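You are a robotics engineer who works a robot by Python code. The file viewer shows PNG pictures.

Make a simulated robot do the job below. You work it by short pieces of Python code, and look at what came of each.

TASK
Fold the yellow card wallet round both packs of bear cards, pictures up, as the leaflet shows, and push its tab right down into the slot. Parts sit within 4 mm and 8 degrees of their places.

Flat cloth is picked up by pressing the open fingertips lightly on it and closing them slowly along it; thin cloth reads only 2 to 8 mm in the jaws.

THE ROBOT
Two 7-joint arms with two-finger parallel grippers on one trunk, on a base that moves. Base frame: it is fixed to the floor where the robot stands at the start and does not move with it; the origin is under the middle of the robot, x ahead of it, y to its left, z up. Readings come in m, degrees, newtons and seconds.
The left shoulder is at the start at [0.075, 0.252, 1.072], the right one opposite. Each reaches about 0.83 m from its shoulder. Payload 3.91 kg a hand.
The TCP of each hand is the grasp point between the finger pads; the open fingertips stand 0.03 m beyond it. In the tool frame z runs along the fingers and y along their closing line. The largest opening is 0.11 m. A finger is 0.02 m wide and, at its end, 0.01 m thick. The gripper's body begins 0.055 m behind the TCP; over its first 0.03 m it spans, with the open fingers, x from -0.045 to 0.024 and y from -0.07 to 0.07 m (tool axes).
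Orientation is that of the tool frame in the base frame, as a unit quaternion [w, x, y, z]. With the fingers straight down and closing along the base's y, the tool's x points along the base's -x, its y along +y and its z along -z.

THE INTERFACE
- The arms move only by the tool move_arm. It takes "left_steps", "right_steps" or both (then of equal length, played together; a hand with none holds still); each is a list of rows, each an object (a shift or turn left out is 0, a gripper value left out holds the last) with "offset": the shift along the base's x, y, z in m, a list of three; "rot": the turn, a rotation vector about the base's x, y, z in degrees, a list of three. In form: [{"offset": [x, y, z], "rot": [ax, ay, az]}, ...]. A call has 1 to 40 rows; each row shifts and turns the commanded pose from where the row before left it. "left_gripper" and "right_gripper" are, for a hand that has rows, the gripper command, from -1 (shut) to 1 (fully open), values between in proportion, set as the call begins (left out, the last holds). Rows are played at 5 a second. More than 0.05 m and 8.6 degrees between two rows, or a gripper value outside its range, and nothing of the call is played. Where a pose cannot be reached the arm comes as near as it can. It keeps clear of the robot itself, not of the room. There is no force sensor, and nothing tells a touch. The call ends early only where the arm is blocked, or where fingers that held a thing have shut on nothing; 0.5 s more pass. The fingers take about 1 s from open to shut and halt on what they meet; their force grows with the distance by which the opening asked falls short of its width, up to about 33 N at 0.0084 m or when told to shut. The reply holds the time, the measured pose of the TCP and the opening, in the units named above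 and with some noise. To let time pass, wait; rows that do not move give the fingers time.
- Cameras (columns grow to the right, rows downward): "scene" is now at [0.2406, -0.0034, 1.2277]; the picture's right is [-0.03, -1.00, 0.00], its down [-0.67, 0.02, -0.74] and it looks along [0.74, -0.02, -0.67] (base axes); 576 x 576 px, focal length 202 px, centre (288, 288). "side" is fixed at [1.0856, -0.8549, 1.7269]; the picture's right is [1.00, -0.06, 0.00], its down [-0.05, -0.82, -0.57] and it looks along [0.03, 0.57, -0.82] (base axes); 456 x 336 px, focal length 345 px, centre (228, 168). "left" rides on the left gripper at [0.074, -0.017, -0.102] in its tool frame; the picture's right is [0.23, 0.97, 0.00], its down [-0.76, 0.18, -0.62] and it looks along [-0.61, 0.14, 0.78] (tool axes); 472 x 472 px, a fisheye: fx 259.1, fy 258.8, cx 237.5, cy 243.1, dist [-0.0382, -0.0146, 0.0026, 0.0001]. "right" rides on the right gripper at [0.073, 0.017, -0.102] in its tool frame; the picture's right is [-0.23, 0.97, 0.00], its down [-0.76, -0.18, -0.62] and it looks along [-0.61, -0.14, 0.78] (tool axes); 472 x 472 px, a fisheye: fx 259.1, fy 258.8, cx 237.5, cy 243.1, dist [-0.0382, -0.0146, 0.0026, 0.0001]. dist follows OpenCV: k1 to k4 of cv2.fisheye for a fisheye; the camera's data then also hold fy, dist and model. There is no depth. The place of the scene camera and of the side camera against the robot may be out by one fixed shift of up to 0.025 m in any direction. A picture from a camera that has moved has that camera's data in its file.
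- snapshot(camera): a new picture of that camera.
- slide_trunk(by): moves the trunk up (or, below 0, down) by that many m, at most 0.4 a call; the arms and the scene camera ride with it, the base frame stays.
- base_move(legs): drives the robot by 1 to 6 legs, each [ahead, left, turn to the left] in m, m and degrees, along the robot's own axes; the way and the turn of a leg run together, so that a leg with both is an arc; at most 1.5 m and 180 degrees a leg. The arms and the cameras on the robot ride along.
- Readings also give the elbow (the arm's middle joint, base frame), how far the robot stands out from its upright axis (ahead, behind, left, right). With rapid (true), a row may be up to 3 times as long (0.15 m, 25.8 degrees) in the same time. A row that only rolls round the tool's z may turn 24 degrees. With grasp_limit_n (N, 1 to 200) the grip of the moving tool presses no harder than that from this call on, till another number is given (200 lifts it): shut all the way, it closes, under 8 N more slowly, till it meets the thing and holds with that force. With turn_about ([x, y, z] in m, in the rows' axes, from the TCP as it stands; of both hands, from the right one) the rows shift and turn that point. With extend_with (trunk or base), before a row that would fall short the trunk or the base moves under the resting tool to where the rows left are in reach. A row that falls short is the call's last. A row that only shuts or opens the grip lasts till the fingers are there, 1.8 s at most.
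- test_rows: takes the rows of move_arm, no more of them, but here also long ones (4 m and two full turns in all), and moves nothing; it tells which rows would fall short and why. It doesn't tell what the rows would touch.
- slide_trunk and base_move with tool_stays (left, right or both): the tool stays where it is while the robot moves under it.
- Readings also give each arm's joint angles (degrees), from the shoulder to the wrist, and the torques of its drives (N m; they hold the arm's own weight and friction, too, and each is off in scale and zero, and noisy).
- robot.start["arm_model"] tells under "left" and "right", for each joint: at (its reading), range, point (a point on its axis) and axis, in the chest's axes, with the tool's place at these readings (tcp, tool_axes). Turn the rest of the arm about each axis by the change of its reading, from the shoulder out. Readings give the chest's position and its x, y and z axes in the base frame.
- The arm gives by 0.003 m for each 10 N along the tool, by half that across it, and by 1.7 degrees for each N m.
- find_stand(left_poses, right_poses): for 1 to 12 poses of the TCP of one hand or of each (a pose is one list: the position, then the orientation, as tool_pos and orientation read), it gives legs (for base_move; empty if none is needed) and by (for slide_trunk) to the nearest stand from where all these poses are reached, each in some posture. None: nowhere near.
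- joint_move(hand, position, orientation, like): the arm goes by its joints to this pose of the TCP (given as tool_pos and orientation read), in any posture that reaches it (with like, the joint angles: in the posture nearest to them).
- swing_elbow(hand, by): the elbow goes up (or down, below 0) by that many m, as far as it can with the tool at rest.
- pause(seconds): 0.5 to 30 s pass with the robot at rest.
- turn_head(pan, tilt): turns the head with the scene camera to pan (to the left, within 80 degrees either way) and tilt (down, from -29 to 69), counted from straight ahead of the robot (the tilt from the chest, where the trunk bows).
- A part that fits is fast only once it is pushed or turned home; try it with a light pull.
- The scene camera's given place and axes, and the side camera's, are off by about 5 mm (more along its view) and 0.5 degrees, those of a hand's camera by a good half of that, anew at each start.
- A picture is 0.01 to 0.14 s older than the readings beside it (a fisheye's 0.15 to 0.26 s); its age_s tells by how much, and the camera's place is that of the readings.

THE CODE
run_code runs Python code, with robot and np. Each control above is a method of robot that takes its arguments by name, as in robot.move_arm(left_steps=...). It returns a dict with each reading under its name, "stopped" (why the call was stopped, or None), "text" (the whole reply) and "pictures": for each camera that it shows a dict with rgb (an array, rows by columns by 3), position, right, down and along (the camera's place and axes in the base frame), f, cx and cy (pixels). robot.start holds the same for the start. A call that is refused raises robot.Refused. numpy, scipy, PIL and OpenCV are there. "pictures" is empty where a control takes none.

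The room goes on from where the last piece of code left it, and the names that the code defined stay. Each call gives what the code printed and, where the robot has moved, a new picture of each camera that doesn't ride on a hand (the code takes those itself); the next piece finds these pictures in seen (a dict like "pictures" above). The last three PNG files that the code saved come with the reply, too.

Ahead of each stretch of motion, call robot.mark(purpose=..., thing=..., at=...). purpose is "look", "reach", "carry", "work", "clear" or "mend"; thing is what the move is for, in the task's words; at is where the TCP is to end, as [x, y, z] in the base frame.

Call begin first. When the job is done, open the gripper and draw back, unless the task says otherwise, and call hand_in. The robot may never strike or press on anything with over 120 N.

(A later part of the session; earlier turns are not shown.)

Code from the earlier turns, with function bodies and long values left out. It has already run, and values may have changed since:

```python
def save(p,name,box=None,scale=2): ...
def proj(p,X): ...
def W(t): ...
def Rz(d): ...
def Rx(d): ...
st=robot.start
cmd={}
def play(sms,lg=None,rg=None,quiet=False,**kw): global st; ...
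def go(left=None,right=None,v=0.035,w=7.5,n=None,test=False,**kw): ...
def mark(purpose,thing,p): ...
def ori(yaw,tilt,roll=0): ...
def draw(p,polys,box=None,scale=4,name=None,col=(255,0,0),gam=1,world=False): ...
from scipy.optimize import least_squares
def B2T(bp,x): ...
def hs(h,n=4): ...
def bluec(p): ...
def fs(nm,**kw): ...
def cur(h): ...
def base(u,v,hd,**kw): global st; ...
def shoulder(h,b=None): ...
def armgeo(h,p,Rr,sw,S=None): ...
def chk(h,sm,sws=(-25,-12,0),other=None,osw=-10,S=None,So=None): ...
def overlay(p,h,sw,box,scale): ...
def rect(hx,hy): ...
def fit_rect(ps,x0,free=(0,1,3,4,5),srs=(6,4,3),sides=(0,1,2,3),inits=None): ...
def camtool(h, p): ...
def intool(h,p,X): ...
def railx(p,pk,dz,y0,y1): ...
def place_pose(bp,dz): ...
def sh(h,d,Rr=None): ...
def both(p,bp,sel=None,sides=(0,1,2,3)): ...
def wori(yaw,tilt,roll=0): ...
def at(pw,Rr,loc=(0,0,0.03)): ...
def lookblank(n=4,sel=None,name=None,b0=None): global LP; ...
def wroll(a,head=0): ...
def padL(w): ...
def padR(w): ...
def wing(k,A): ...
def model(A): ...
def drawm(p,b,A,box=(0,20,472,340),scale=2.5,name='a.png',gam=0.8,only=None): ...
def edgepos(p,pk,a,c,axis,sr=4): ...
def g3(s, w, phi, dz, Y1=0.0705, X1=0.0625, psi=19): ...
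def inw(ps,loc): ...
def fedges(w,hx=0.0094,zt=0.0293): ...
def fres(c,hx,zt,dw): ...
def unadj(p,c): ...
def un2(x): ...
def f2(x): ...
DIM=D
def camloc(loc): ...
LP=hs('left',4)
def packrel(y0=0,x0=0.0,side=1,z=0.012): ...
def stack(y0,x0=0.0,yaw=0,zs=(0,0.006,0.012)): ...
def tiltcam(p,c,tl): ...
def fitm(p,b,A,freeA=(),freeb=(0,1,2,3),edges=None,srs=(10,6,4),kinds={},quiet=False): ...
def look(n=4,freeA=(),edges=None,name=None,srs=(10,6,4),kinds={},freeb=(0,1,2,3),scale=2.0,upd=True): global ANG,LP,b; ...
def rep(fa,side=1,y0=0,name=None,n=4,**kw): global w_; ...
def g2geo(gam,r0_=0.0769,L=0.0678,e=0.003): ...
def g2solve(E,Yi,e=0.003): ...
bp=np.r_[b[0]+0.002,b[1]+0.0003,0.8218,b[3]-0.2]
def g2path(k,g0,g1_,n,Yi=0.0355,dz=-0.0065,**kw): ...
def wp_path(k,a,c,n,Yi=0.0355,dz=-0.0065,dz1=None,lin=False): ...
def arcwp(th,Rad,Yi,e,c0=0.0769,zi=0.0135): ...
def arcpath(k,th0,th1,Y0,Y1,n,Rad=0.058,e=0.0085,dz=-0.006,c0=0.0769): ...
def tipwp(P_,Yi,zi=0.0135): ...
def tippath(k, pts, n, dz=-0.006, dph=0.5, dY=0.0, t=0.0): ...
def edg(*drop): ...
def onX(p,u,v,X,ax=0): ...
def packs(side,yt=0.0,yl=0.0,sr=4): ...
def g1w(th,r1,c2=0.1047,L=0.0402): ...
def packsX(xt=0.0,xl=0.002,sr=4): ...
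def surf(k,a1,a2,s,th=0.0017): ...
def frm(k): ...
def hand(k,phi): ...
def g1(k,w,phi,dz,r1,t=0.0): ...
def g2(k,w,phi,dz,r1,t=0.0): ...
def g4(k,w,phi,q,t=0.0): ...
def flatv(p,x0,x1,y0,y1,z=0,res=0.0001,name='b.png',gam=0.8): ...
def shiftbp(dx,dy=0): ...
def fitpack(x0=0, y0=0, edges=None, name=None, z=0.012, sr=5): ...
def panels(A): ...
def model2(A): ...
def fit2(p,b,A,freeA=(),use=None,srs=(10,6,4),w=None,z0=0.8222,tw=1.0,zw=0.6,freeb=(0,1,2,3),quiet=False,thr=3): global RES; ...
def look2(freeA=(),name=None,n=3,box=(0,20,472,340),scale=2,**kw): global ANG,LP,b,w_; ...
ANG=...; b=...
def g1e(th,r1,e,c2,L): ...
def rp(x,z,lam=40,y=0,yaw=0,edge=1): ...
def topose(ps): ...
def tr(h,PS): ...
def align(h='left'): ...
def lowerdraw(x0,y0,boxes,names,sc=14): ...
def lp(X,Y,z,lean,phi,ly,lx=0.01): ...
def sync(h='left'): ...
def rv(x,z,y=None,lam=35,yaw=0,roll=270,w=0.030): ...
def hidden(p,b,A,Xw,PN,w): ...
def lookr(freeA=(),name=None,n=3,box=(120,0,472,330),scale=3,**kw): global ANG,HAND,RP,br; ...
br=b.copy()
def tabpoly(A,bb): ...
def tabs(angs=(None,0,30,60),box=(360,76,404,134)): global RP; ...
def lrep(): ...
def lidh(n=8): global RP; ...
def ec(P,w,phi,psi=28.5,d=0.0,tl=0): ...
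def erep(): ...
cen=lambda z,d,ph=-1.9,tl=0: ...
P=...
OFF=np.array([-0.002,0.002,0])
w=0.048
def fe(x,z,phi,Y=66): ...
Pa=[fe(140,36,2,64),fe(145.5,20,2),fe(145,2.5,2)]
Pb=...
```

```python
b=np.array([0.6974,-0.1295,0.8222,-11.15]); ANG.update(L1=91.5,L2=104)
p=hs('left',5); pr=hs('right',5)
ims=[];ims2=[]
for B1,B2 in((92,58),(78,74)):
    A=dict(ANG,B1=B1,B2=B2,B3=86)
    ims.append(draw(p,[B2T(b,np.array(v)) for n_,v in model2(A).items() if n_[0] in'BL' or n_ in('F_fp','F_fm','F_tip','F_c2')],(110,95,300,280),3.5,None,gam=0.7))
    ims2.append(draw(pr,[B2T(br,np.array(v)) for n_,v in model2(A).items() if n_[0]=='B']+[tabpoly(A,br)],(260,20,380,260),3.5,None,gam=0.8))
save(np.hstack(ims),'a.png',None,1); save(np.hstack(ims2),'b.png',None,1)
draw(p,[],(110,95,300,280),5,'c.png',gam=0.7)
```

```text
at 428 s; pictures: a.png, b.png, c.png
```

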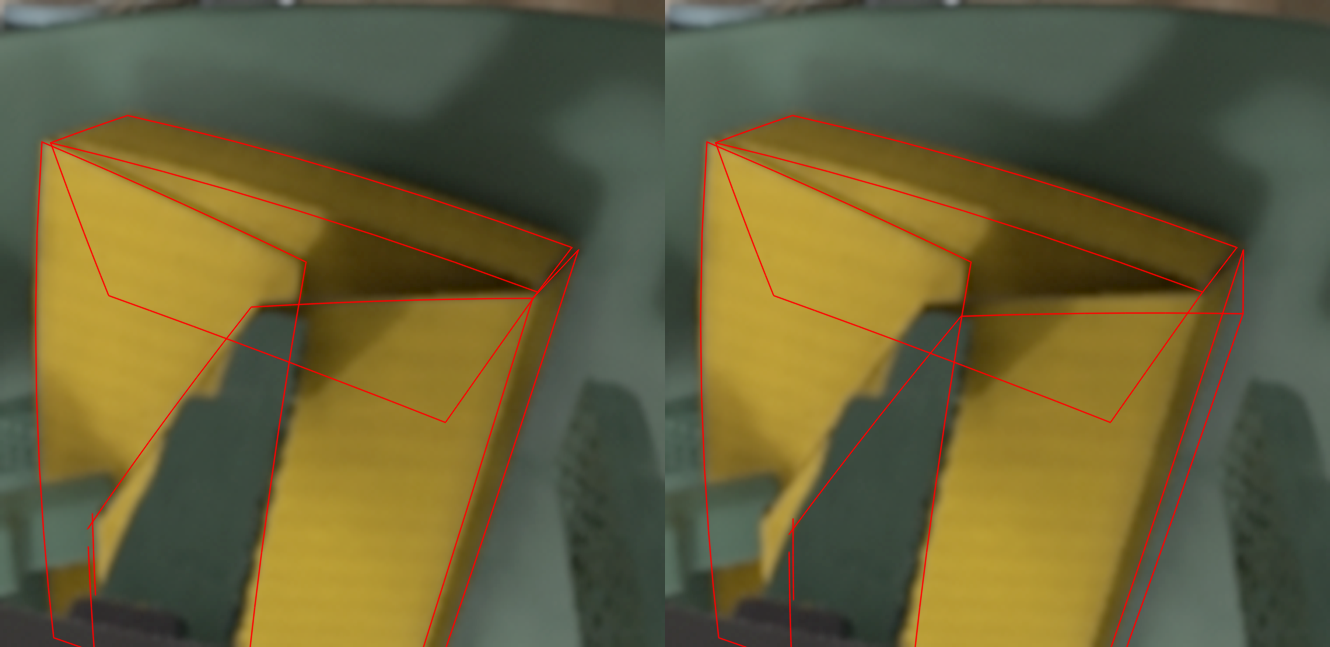

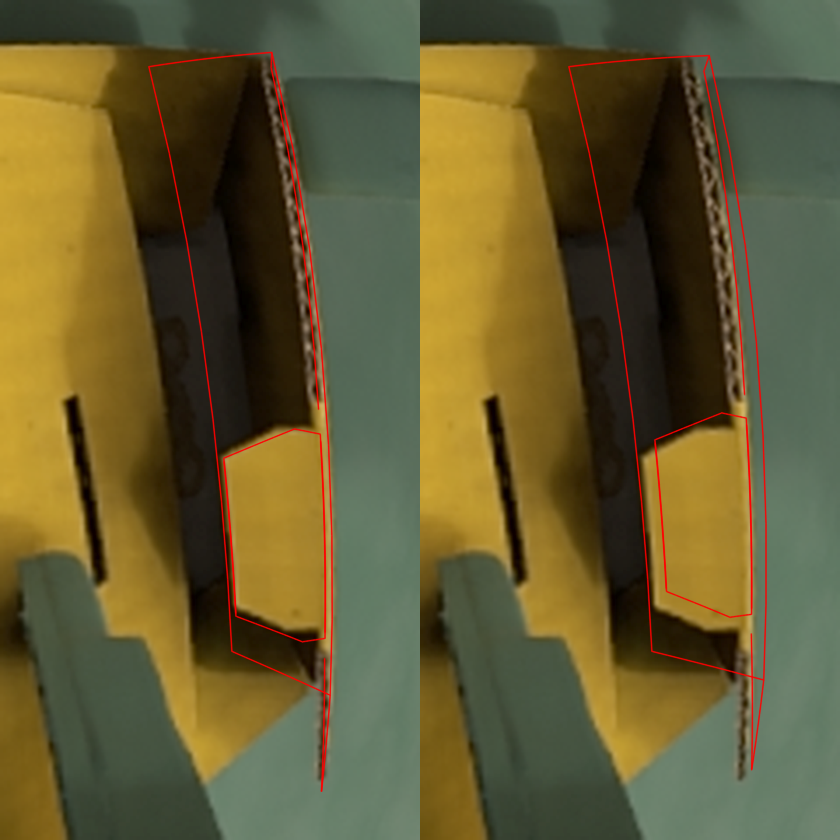

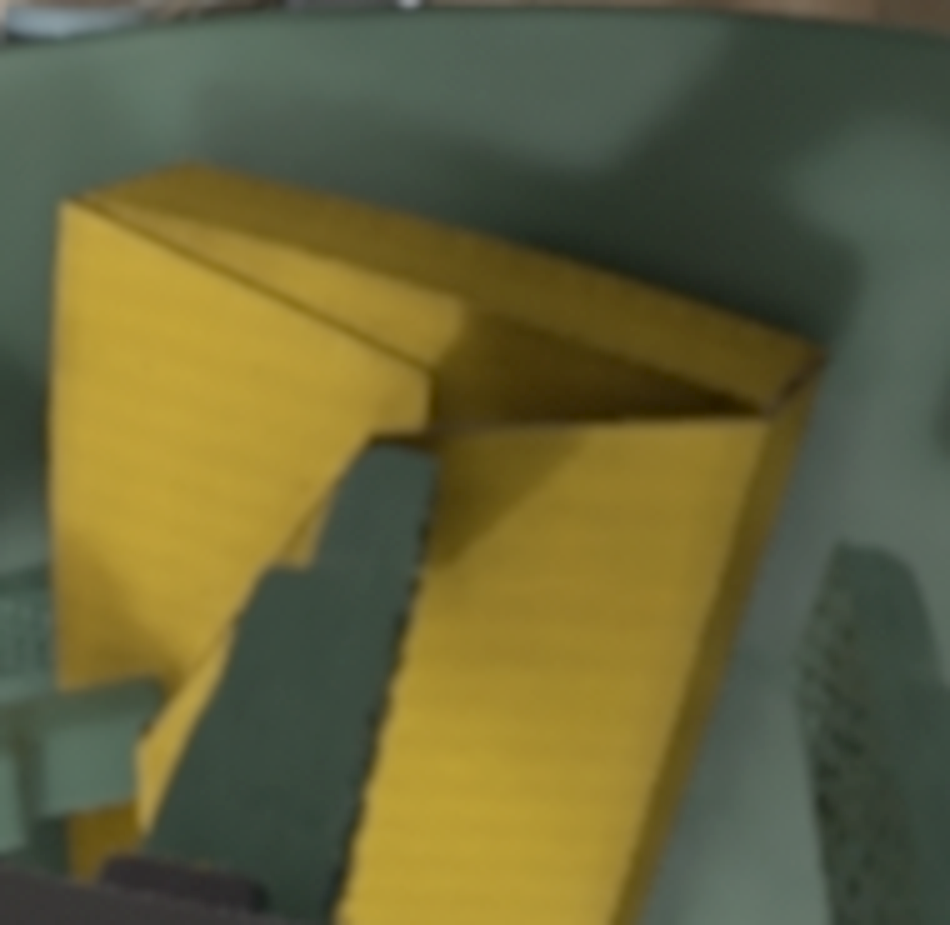

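```python
ANG.update(B1=91,B2=59,B3=86,F1=91,F2=92.5)
UL=lambda n: n in('L_c1','L_c2','F_c2','F_fm','F_fp','F_wm','F_wp','B_c1','B_c2','B_fp','B_wp','B_gp','B_gm')
look2(('B1','B2','L1','F1'),None,n=5,use=UL,srs=(5,4,3),freeb=(0,1,2,3),zw=2,tw=3)
q=camloc((0,-0.024,0.03)); print(q,inw(cmd['left'],(0,-0.024,0.03)))
OFF2=(inw(cmd['left'],(0,-0.024,0.03))-q)/1000
def pe(x,z,phi=-23,Y=None): return at(np.array([x,q[1] if Y is None else Y,z])/1000+OFF2,Rz(bp[3]+90)@Rx(-phi)@ori(0,0),(0,-0.024,0.03))
P=[pe(q[0]-0.5,46,-22),pe(q[0]-0.5,41.5),pe(q[0]+1.5,40.6),pe(q[0]+3.5,40.3)]
print(tr('left',P))
mark('carry','tab into the slot',P[-1][0])
play({'left':P},quiet=True); lrep(); print(st['left_joint angles'])
ANG.update(B1=85,B2=83)
def both(B3=86):
    look2(('B1','B2','L1','F1'),None,n=5,use=UL,srs=(8,5,4,3),freeb=(0,1,2,3),zw=2,tw=3)
    draw(LP,[B2T(b,np.array(v)) for n_,v in model2(ANG).items() if UL(n_) or n_=='F_slot'],(110,95,310,290),5,'b.png',gam=0.7)
    lookr(('B1','B2','F1','F2'),None,n=6,use=edg('P_','B_tip'),srs=(8,6,4))
    bx=(240,130,340,220)
    save(np.hstack([draw(RP,[],bx,7,None,gam=0.8),draw(RP,[tabpoly(ANG,br),B2T(br,np.array(model2(ANG)['F_slot']))]+[B2T(br,np.array(model(ANG)[k])) for k in('B_gp','B_gm')],bx,7,None,gam=0.8)]),'a.png',None,1)
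    print('tip',(np.mean(model(ANG)['B_tip'],0)*1000).round(1),'slot',(np.mean(model2(ANG)['F_slot'],0)*1000).round(1))
both()
```

```text
fit [  0.698   -0.1289   0.822  -11.1697] {'B1': 91.6, 'B2': 58.5, 'L1': 89.8, 'F1': 90.6} 70 0.22 tilt [-0.05  0.03]
   pads [22.9 56.6 50.6] [68.2 56.8 34.3] mid [45.5 56.7 42.4] cmd [43.2 60.  40.5]
[23.  56.6 50.5] [20.6 60.  48.7]
every row is in reach
428.7 0.0482 [11.1 59.  44.2] [64.5 59.  21.2] [ 1.  -1.1  1.8] [ 0.4  0.1 20. ]
[115.1, 23.7, -86.0, 54.9, -81.0, 107.5, 127.9]
fit [  0.7006  -0.1304   0.8223 -11.2218] {'B1': 91.0, 'B2': 75.6, 'L1': 90.4, 'F1': 87.4} 66 0.22 tilt [-0.02 -0.04]
   pads [21.9 57.1 40.6] [66.2 57.2 21.6] mid [44.  57.2 31.1] cmd [46.2 60.  29.1]
fit [  0.6964  -0.1295   0.8222 -11.1276] {'B1': 88.0, 'B2': 79.5, 'F1': 91.8, 'F2': 91.3} 84 0.16 tilt [-0.01 -0.23]
   right pads [array([-32. , -12.9,  30.3]), array([-57.4, -13. ,  11.4])] cmd [-35.8 -13.2  18.7]
tip [-17.4   0.   35.7] slot [-13.5   0.   28. ]
at 429 s; pictures: scene, side, b.png, a.png
```

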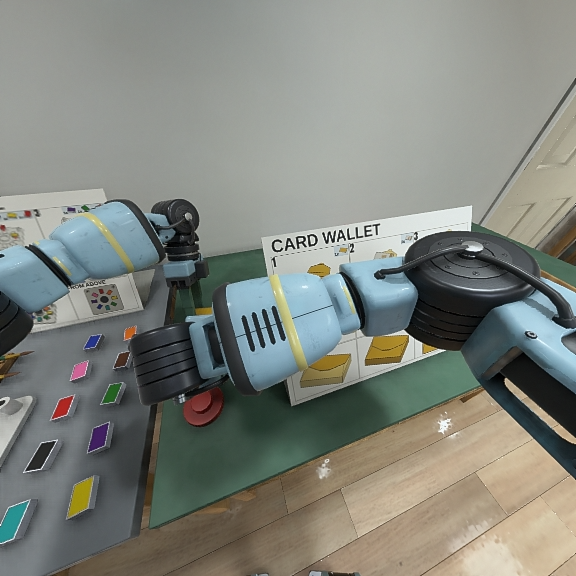

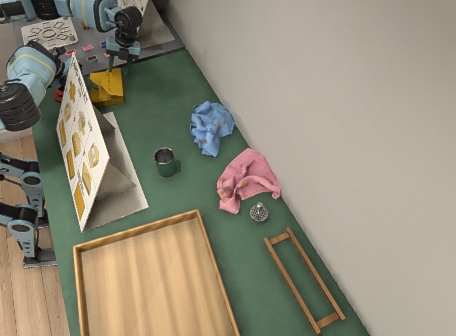

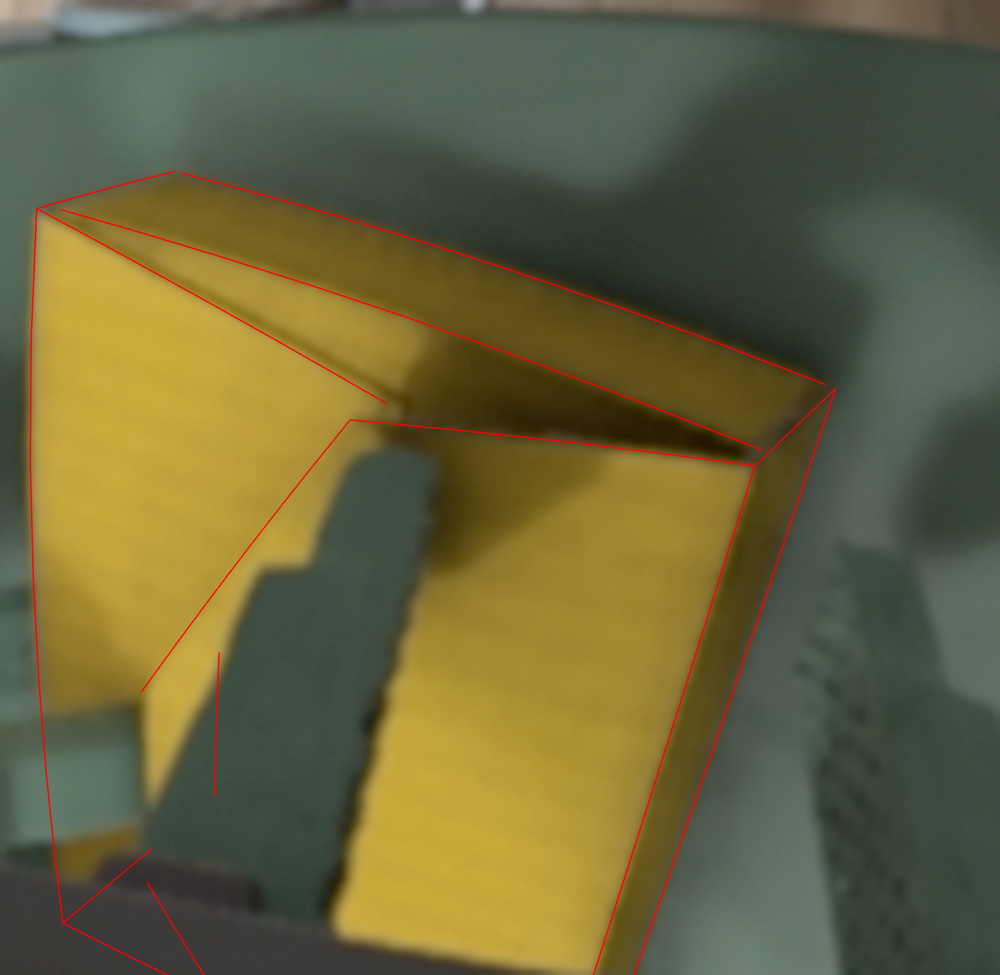

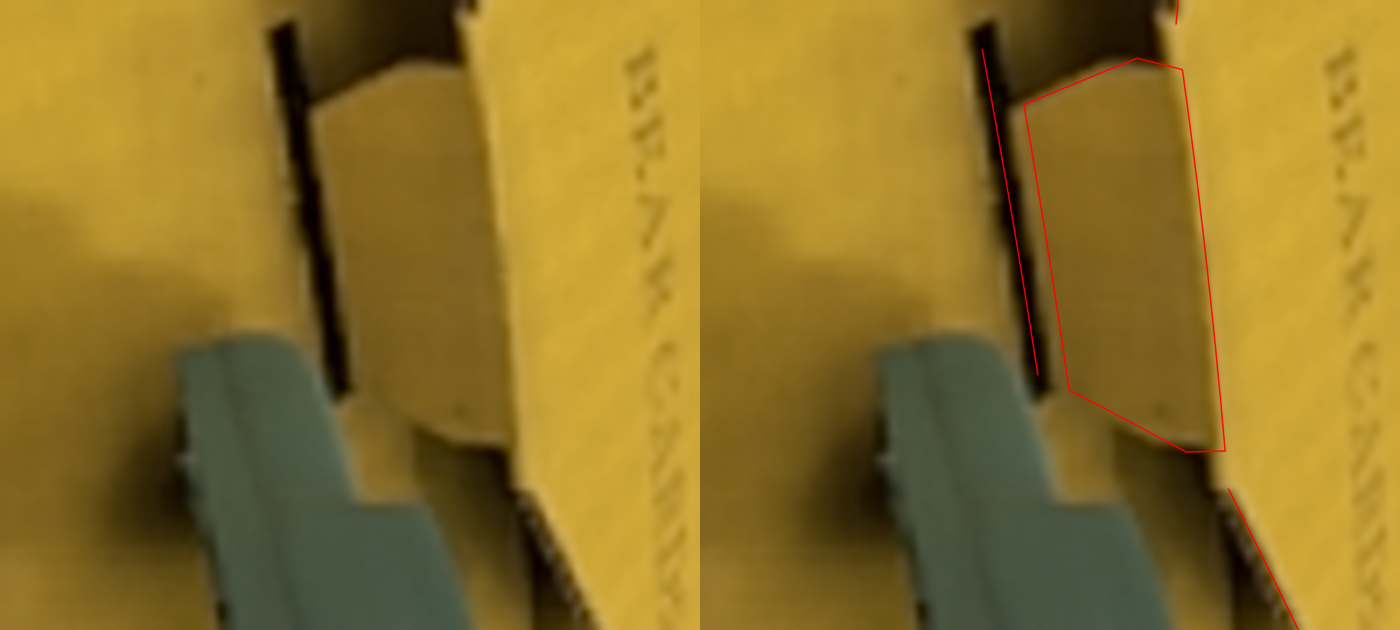

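```python
PX,PZ=q[0]+8.0,38.7
play({'left':[pe(q[0]+6,39.6),pe(PX,PZ)]},quiet=True); lrep()
DIM['l2']=0.0725
def both():
    b[:]=[0.6985,-0.1293,0.822,-11.15]; F=dict(F1=ANG['F1'],F2=ANG['F2'])
    look2(('B1','B2'),None,n=5,use=UL,srs=(8,5,4,3),freeb=(0,1,2,3),zw=2,tw=3)
    draw(LP,[B2T(b,np.array(v)) for n_,v in model2(ANG).items() if UL(n_) or n_=='F_slot'],(110,95,310,290),5,'b.png',gam=0.7)
    print('L tip',(np.mean(model(ANG)['B_tip'],0)*1000).round(1),'slot',(np.mean(model2(ANG)['F_slot'],0)*1000).round(1))
    lookr(('B1','B2','F1','F2'),None,n=10,use=edg('P_','B_tip','F_slot'),srs=(8,6,4))
    bx=(240,120,340,220)
    draw(RP,[],bx,10,'a.png',gam=0.8)
    print('R tip',(np.mean(model(ANG)['B_tip'],0)*1000).round(1),'slot',(np.mean(model2(ANG)['F_slot'],0)*1000).round(1))
ANG.update(B1=83,B2=87,F1=91,F2=92.3); both()
```

```text
429.5 0.0481 [16.9 59.5 42.6] [70.3 59.6 19.6] [ 1.1 -0.4  2.1] [ 0.9  0.3 20.6]
fit [  0.7     -0.1299   0.8226 -11.2772] {'B1': 86.9, 'B2': 83.3} 67 0.28 tilt [-0.12 -0.14]
   pads [27.4 56.9 37.9] [71.6 57.  19.1] mid [49.5 56.9 28.5] cmd [50.7 60.  27.5]
L tip [-16.3   0.   32. ] slot [-13.9   0.   27.8]
fit [  0.6976  -0.1302   0.8214 -11.2633] {'B1': 84.4, 'B2': 85.1, 'F1': 91.1, 'F2': 92.0} 84 0.12 tilt [-0.02 -0.57]
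   right pads [array([-31.8, -12.9,  29.5]), array([-57.1, -12.9,  10.4])] cmd [-35.8 -13.2  18.7]
R tip [-14.9   0.   32.9] slot [-13.8   0.   27.9]
at 430 s; pictures: scene, side, b.png, a.png
```

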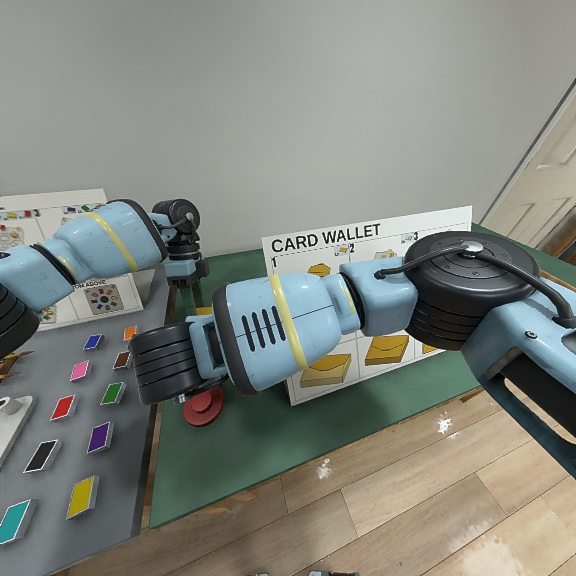

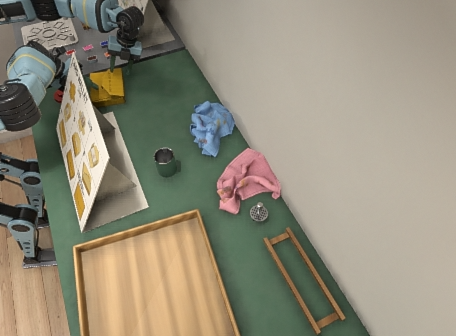

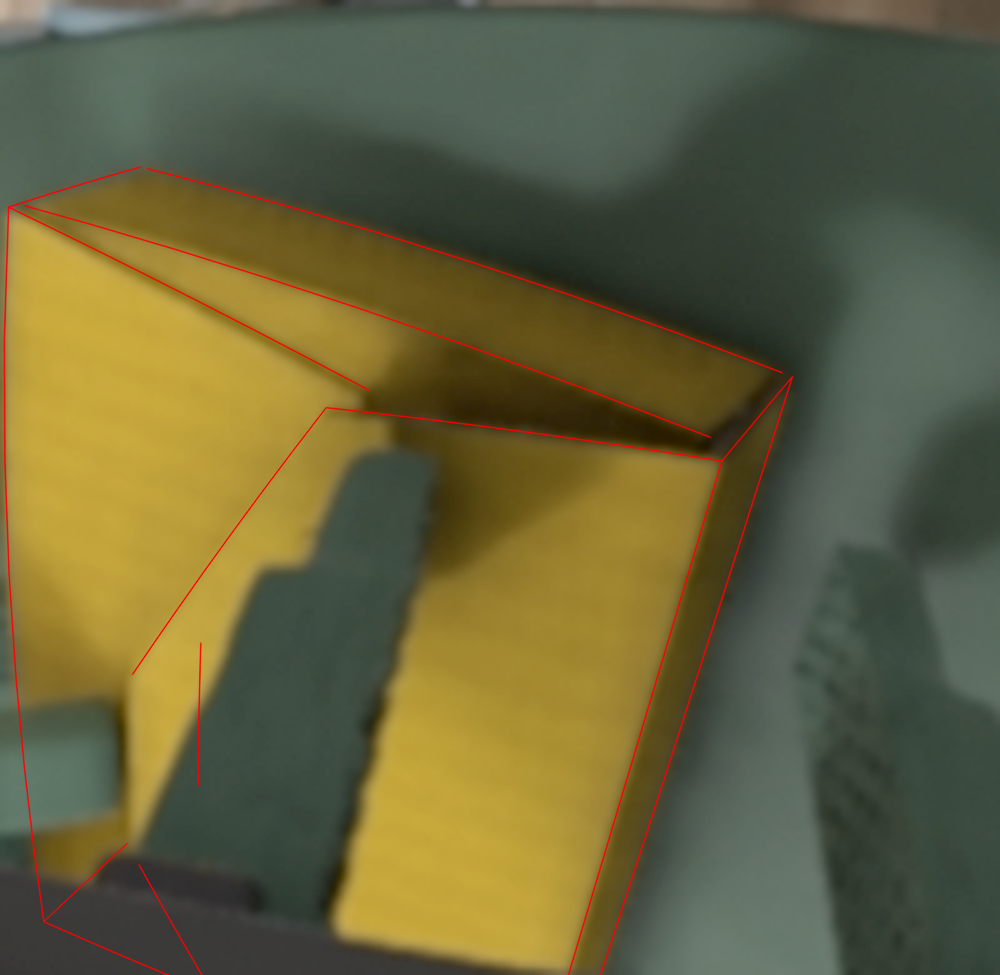

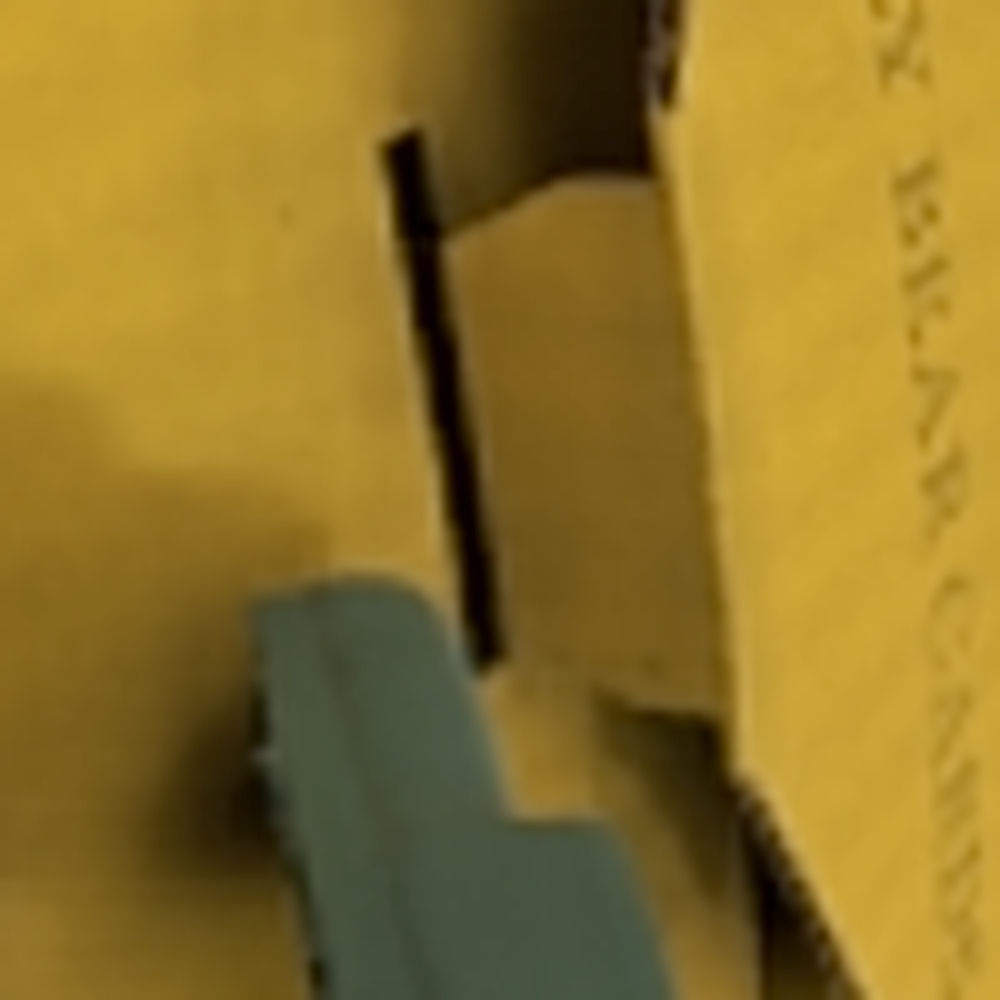

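```python
def pair(p,bb,uvl,uvr,z=None,yc=None,org=(240,120),sc=10):
    U=np.array([uvl,uvr])/sc+org
    def f(x):
        zz=z if z is not None else x[2]; y=yc if z is None else x[2]
        return (proj(p,W(B2T(bb,np.array([[x[0],y+x[1],zz],[x[0],y-x[1],zz]])/1000)))-U).ravel()
    s=least_squares(f,[-14,16,30 if z is None else 0]); return s.x.round(2),np.abs(s.fun).max().round(2)
sf=pair(RP,br,(382,150),(474,678),z=27.9); sb=pair(RP,br,(416,130),(500,658),z=27.8); print('slot',sf,sb); yc=(sf[0][2]+sb[0][2])/2
print('ear',pair(RP,br,(562,178),(632,705),yc=yc),'base',pair(RP,br,(652,180),(720,716),yc=yc),'lid corner',pair(RP,br,(680,108),(745,775),yc=yc))
def onY(p,bb,uv,Y,org=(240,120),sc=10):
    return least_squares(lambda x: proj(p,W(B2T(bb,np.array([x[0],Y,x[1]])/1000)))-(np.array(uv)/sc+org),[-14,30]).x.round(2)
for hw in(11.5,12,12.5): print(hw,onY(RP,br,(442,243),yc+hw))
def onZ(p,bb,uv,z,org,sc): return least_squares(lambda x: proj(p,W(B2T(bb,np.array([x[0],x[1],z])/1000)))-(np.array(uv)/sc+org),[-14,0]).x.round(2)
print('left view lid edge',[onZ(LP,b,uv,45.5,(110,95),5) for uv in((128,720),(128,800))],'front crease',[onZ(LP,b,uv,29.8,(110,95),5) for uv in((5,300),(5,450))])
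a=RP['rgb'][165:200,280:320].astype(float).sum(2); a=np.clip((a-200)/(330-200),0,1)*255; save(np.dstack([a]*3),'c.png',None,20)
```

```text
slot (array([-15.11,  16.87,   0.01]), np.float64(0.02)) (array([-12.38,  16.98,   0.25]), np.float64(0.25))
ear (array([-13.74,  16.02,  39.63]), np.float64(0.16)) base (array([-12.01,  16.07,  44.57]), np.float64(0.18)) lid corner (array([-11.11,  19.92,  45.92]), np.float64(0.63))
11.5 [-14.94  31.09]
12 [-16.    32.21]
12.5 [-17.06  33.32]
left view lid edge [array([-13.91,  10.78]), array([-14.53,  -5.78])] front crease [array([-56.59,  61.46]), array([-56.49,  35.12])]
at 430 s; pictures: c.png
```

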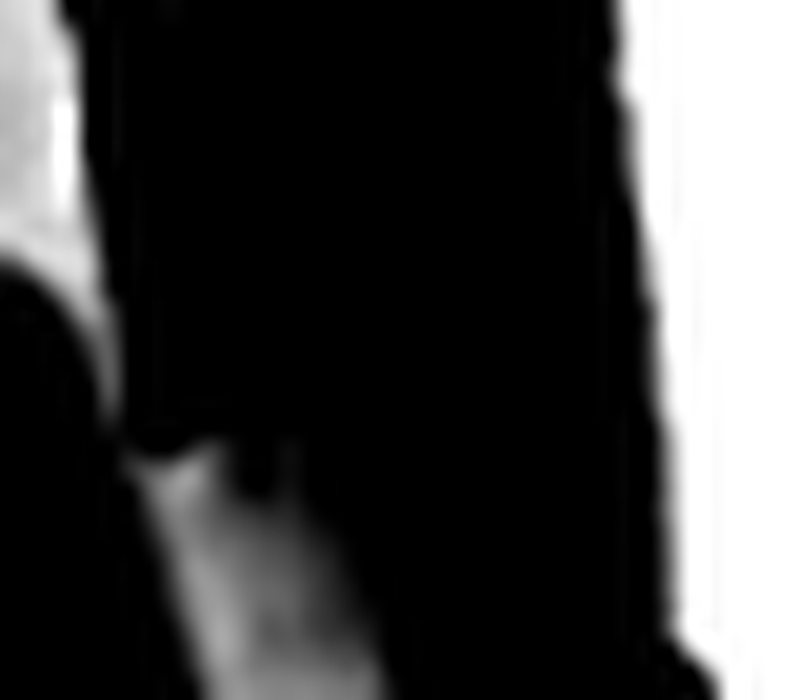

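```python
play({'left':[pe(PX+2.5,PZ-1.2),pe(PX+4.8,PZ-1.8)]},quiet=True); lrep(); PX+=4.8; PZ-=1.8
ANG.update(B1=82,B2=89,F1=91,F2=92.3); both()
```

```text
430.3 0.0481 [21.  60.1 40.7] [74.3 60.1 17.7] [ 1.  -0.7  1.9] [ 0.6  0.2 20.8]
fit [  0.6985  -0.1297   0.8222 -11.0472] {'B1': 75.2, 'B2': 95.7} 57 0.22 tilt [-0.07  0.05]
   pads [33.8 57.1 36.8] [78.  57.1 17.8] mid [55.9 57.1 27.3] cmd [55.5 60.  25.7]
L tip [-9.7  0.  30.1] slot [-13.9   0.   27.8]
fit [  0.6976  -0.1302   0.8216 -11.2482] {'B1': 75.7, 'B2': 96.1, 'F1': 91.2, 'F2': 92.1} 84 0.15 tilt [-0.06 -0.47]
   right pads [array([-31.7, -12.9,  29.4]), array([-57. , -12.9,  10.3])] cmd [-35.8 -13.2  18.7]
R tip [-9.9  0.  29.1] slot [-13.8   0.   27.8]
at 430 s; pictures: scene, side, b.png, a.png
```

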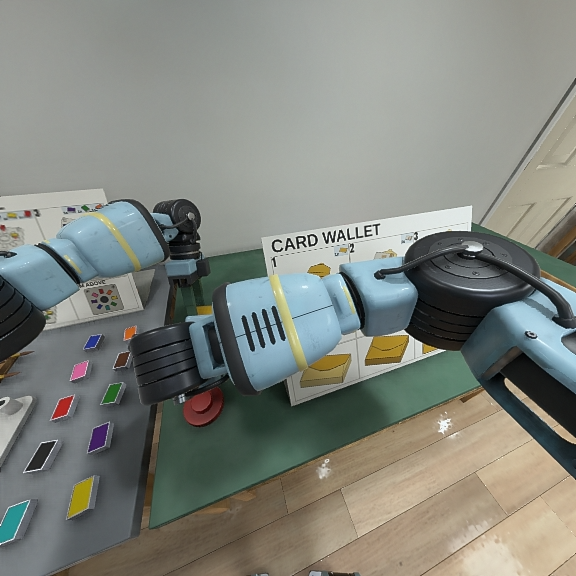

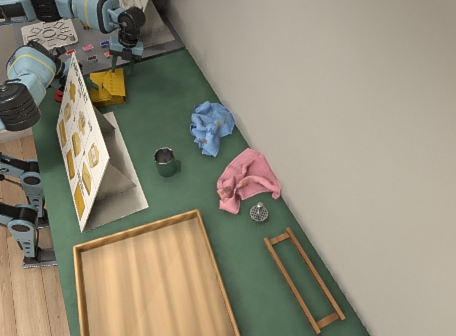

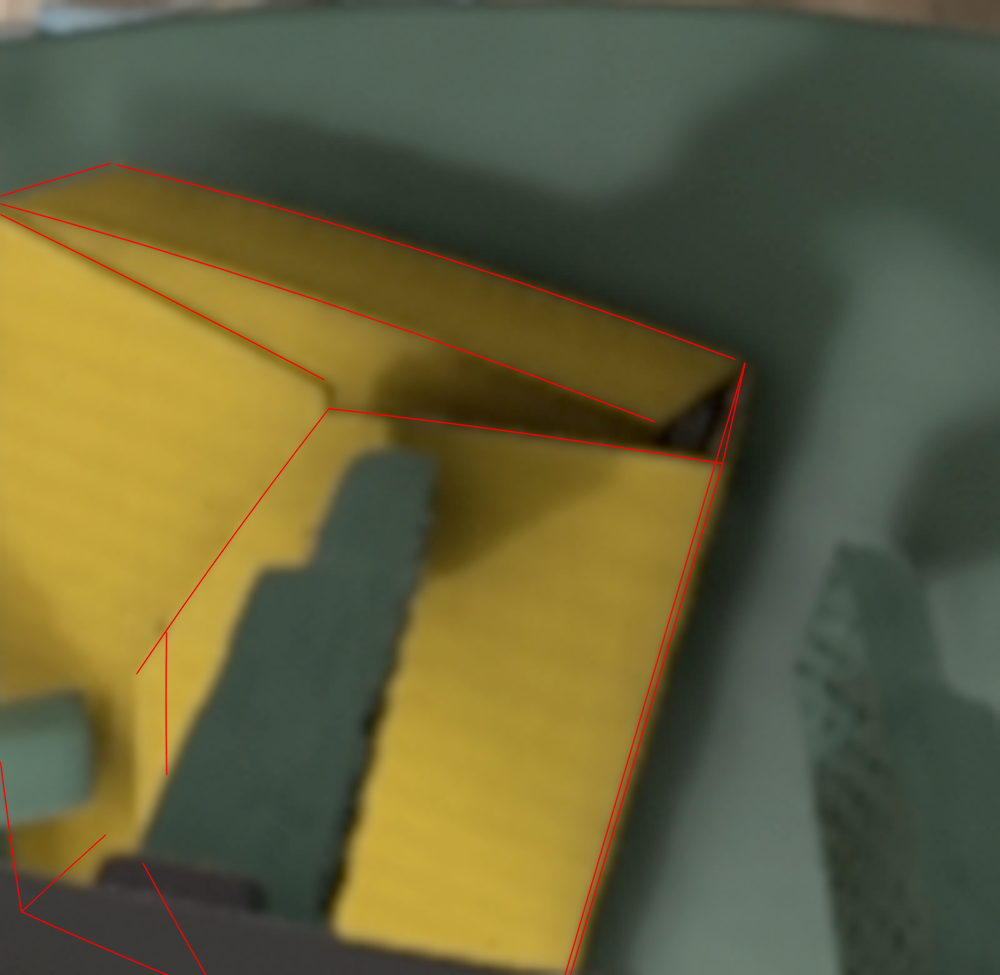

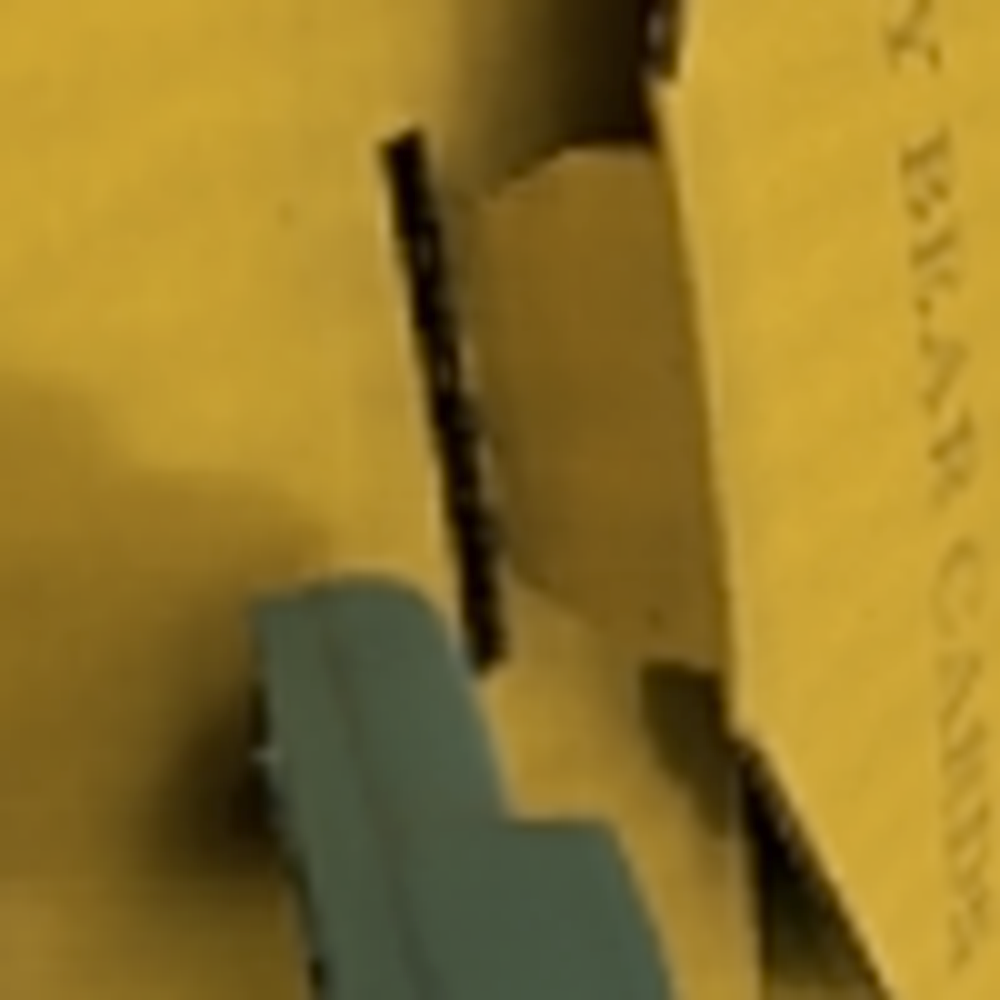

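```python
print(pair(RP,br,(455,215),(515,582),yc=yc))
play({'left':[pe(PX-2.0,PZ+0.3),pe(PX-3.8,PZ+0.3)]},quiet=True); lrep(); PX-=3.8; PZ+=0.3
ANG.update(B1=81,B2=91,F1=91,F2=92.3); both()
```

```text
(array([-11.37,  11.78,  28.71]), np.float64(0.0))
430.9 0.0482 [19.6 60.5 40.5] [73.2 60.6 17.8] [ 2.7 -1.6  2. ] [ 0.6 -0.  20.4]
fit [  0.696   -0.1274   0.8222 -11.1599] {'B1': 74.8, 'B2': 94.9} 58 0.2 tilt [-0.1   0.06]
   pads [34.1 57.3 37.5] [78.4 57.4 18.6] mid [56.3 57.3 28. ] cmd [51.7 60.  26. ]
L tip [-9.4  0.  31.6] slot [-13.9   0.   27.8]
fit [  0.6978  -0.1301   0.8215 -11.2466] {'B1': 75.6, 'B2': 95.7, 'F1': 91.3, 'F2': 91.9} 84 0.13 tilt [-0.05 -0.37]
   right pads [array([-31.7, -13. ,  29.5]), array([-57.1, -13. ,  10.5])] cmd [-35.8 -13.2  18.7]
R tip [-9.9  0.  29.6] slot [-13.7   0.   27.8]
at 431 s; pictures: scene, side, b.png, a.png
```

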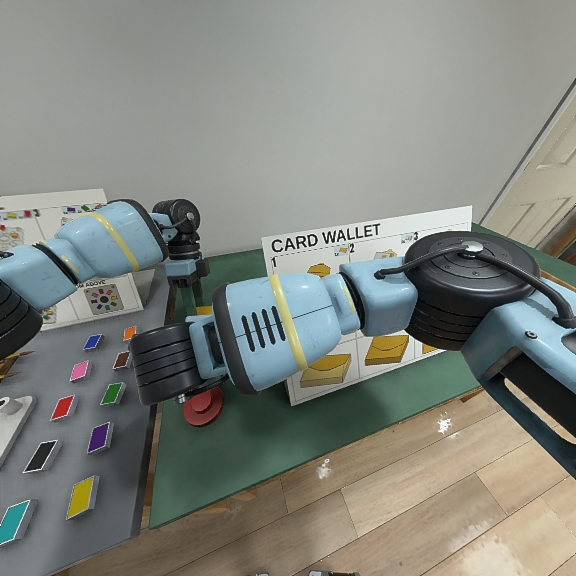

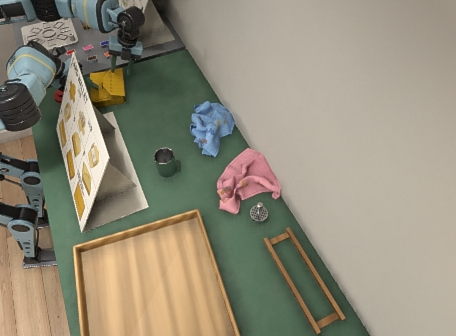

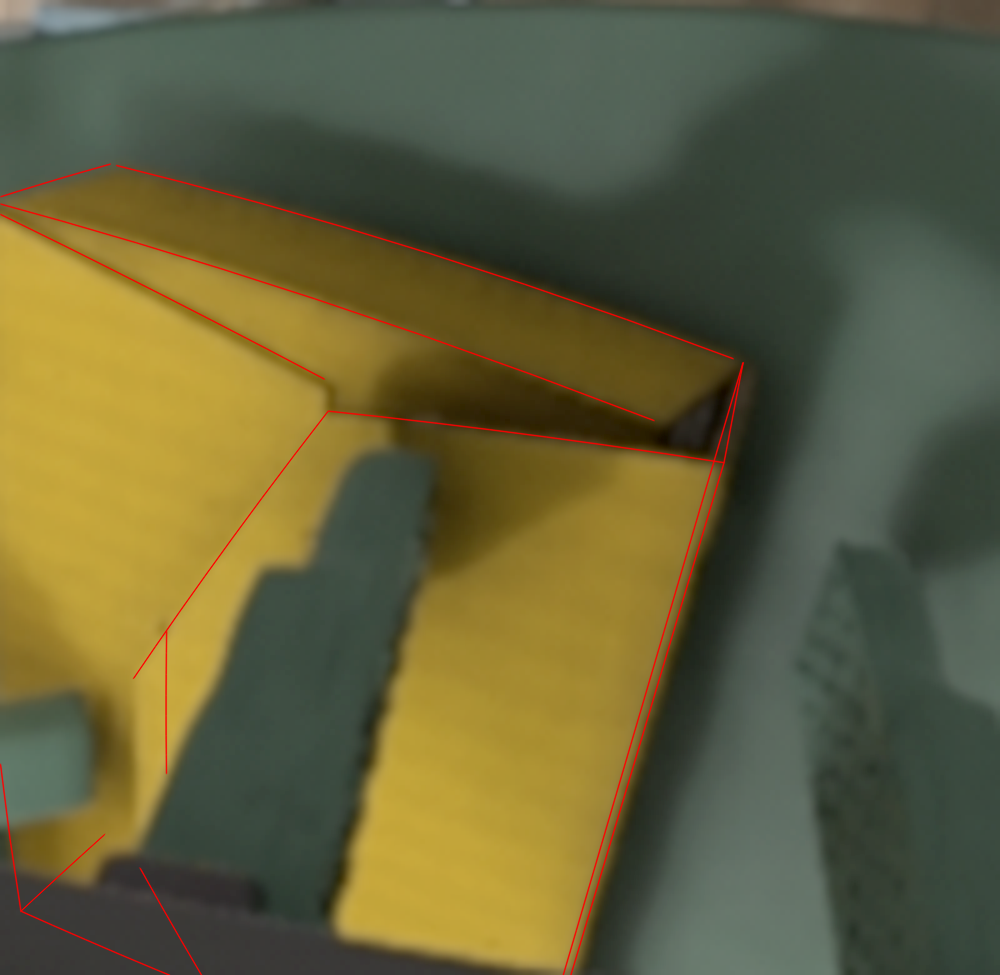

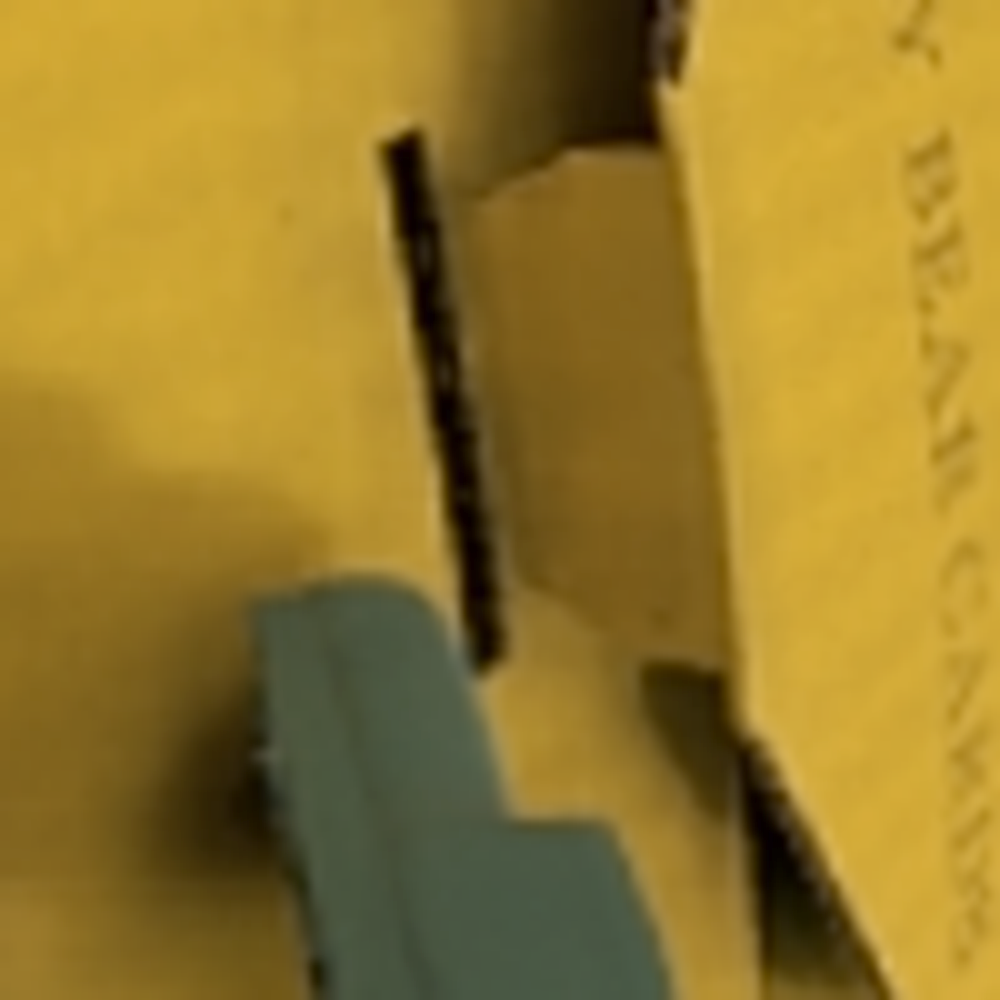

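```python
play({'left':[pe(PX-2.2,PZ)]},quiet=True); lrep(); PX-=2.2
ANG.update(B1=79,B2=93,F1=91,F2=92.3); both()
```

```text
431.4 0.0482 [18.6 60.2 40.6] [72.2 60.4 17.9] [ 3.3 -1.3  2.5] [ 1.8  0.1 19.9]
fit [  0.6955  -0.1292   0.8222 -11.1611] {'B1': 79.0, 'B2': 90.8} 57 0.2 tilt [-0.09  0.  ]
   pads [32.1 58.  38.2] [76.5 58.1 19.4] mid [54.3 58.  28.8] cmd [49.5 60.  26. ]
L tip [-11.8   0.   32. ] slot [-13.9   0.   27.8]
fit [  0.6976  -0.1301   0.8217 -11.1358] {'B1': 81.4, 'B2': 91.1, 'F1': 91.2, 'F2': 92.2} 78 0.14 tilt [-0.22 -0.49]
   right pads [array([-31.7, -12.8,  29.4]), array([-57. , -12.8,  10.3])] cmd [-35.8 -13.2  18.7]
R tip [-13.    0.   28.8] slot [-13.8   0.   27.7]
at 431 s; pictures: scene, side, b.png, a.png
```

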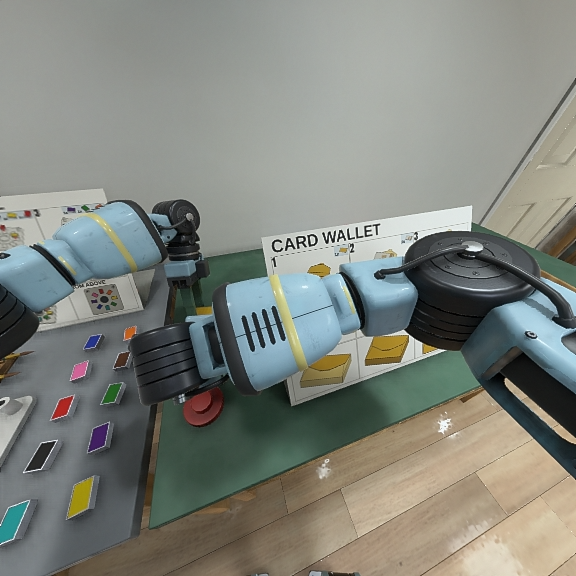

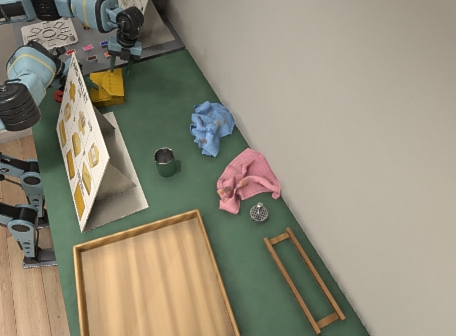

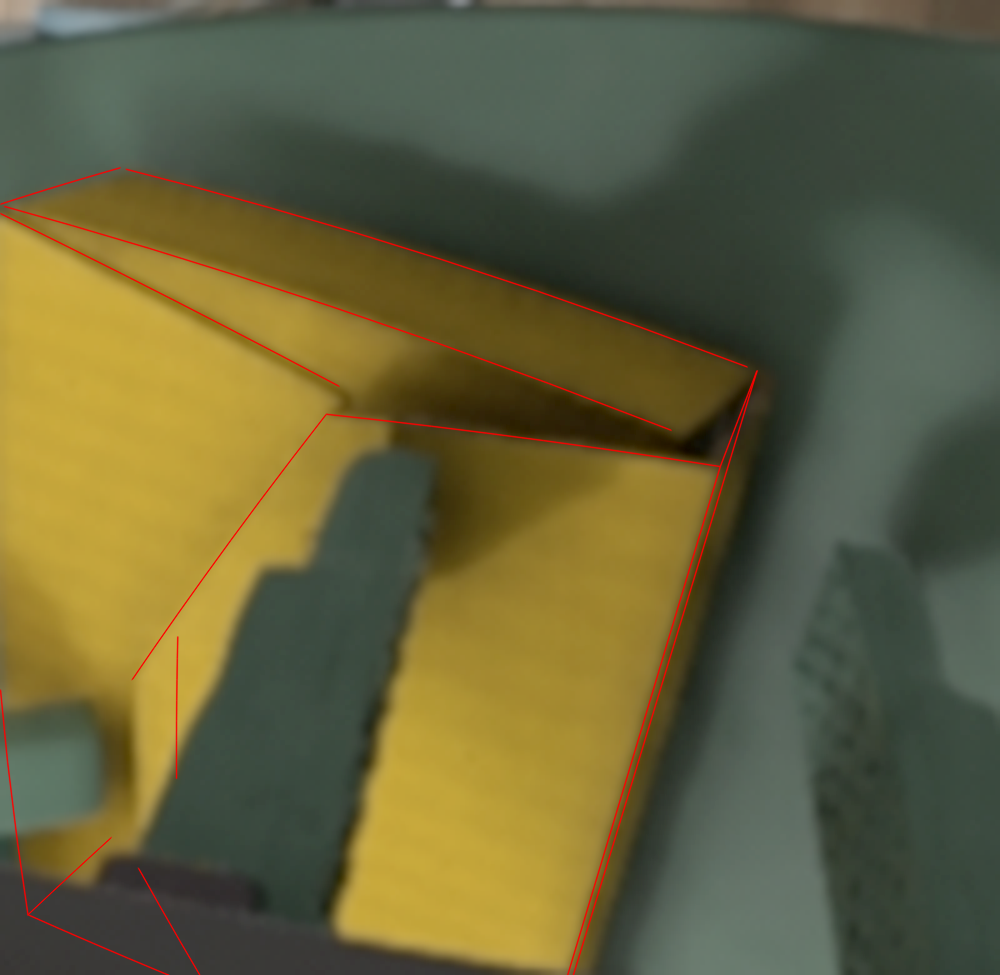

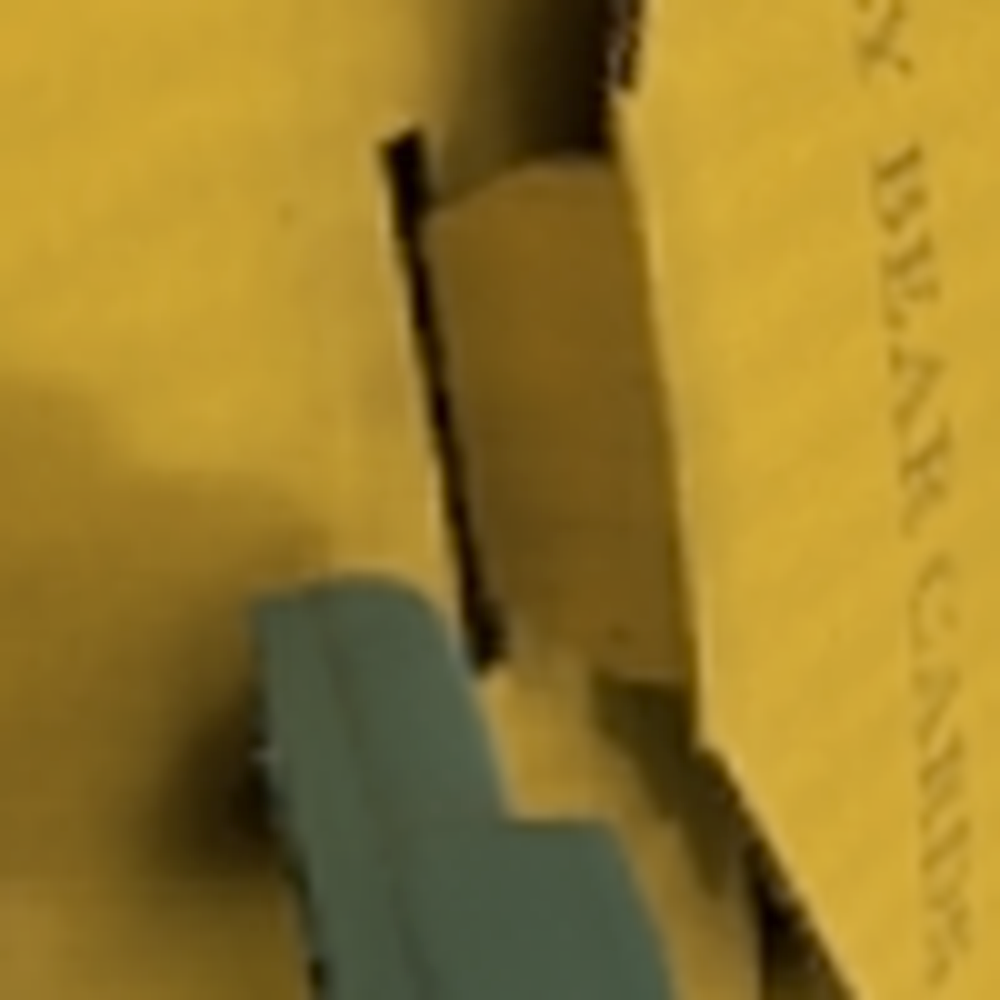

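```python
mark('work','tab into the slot',pe(PX-3,PZ-8)[0])
play({'left':[pe(PX-0.6,PZ-0.8),pe(PX-1.0,PZ-2.2)]},quiet=True); lrep(); PX-=1.0; PZ-=2.2
ANG.update(B1=83,B2=93,F1=91,F2=92.3); both()
```

```text
432.0 0.0482 [16.5 58.8 40.7] [70.1 59.  18. ] [ 3.5 -0.9  4.9] [ 0.7 -0.2 21.4]
fit [  0.6978  -0.1291   0.8222 -11.018 ] {'B1': 82.9, 'B2': 87.3} 58 0.23 tilt [-0.05  0.04]
   pads [29.6 57.4 37.1] [74.  57.5 18.2] mid [51.8 57.4 27.6] cmd [48.5 60.  23.8]
L tip [-14.    0.   31.8] slot [-13.9   0.   27.8]
fit [  0.6976  -0.1303   0.8218 -10.9975] {'B1': 84.6, 'B2': 88.0, 'F1': 91.1, 'F2': 92.5} 78 0.15 tilt [-0.48 -0.52]
   right pads [array([-31.7, -12.4,  29.3]), array([-57. , -12.5,  10.2])] cmd [-35.8 -13.2  18.7]
R tip [-14.9   0.   28.8] slot [-13.8   0.   27.6]
at 432 s; pictures: scene, side, b.png, a.png
```

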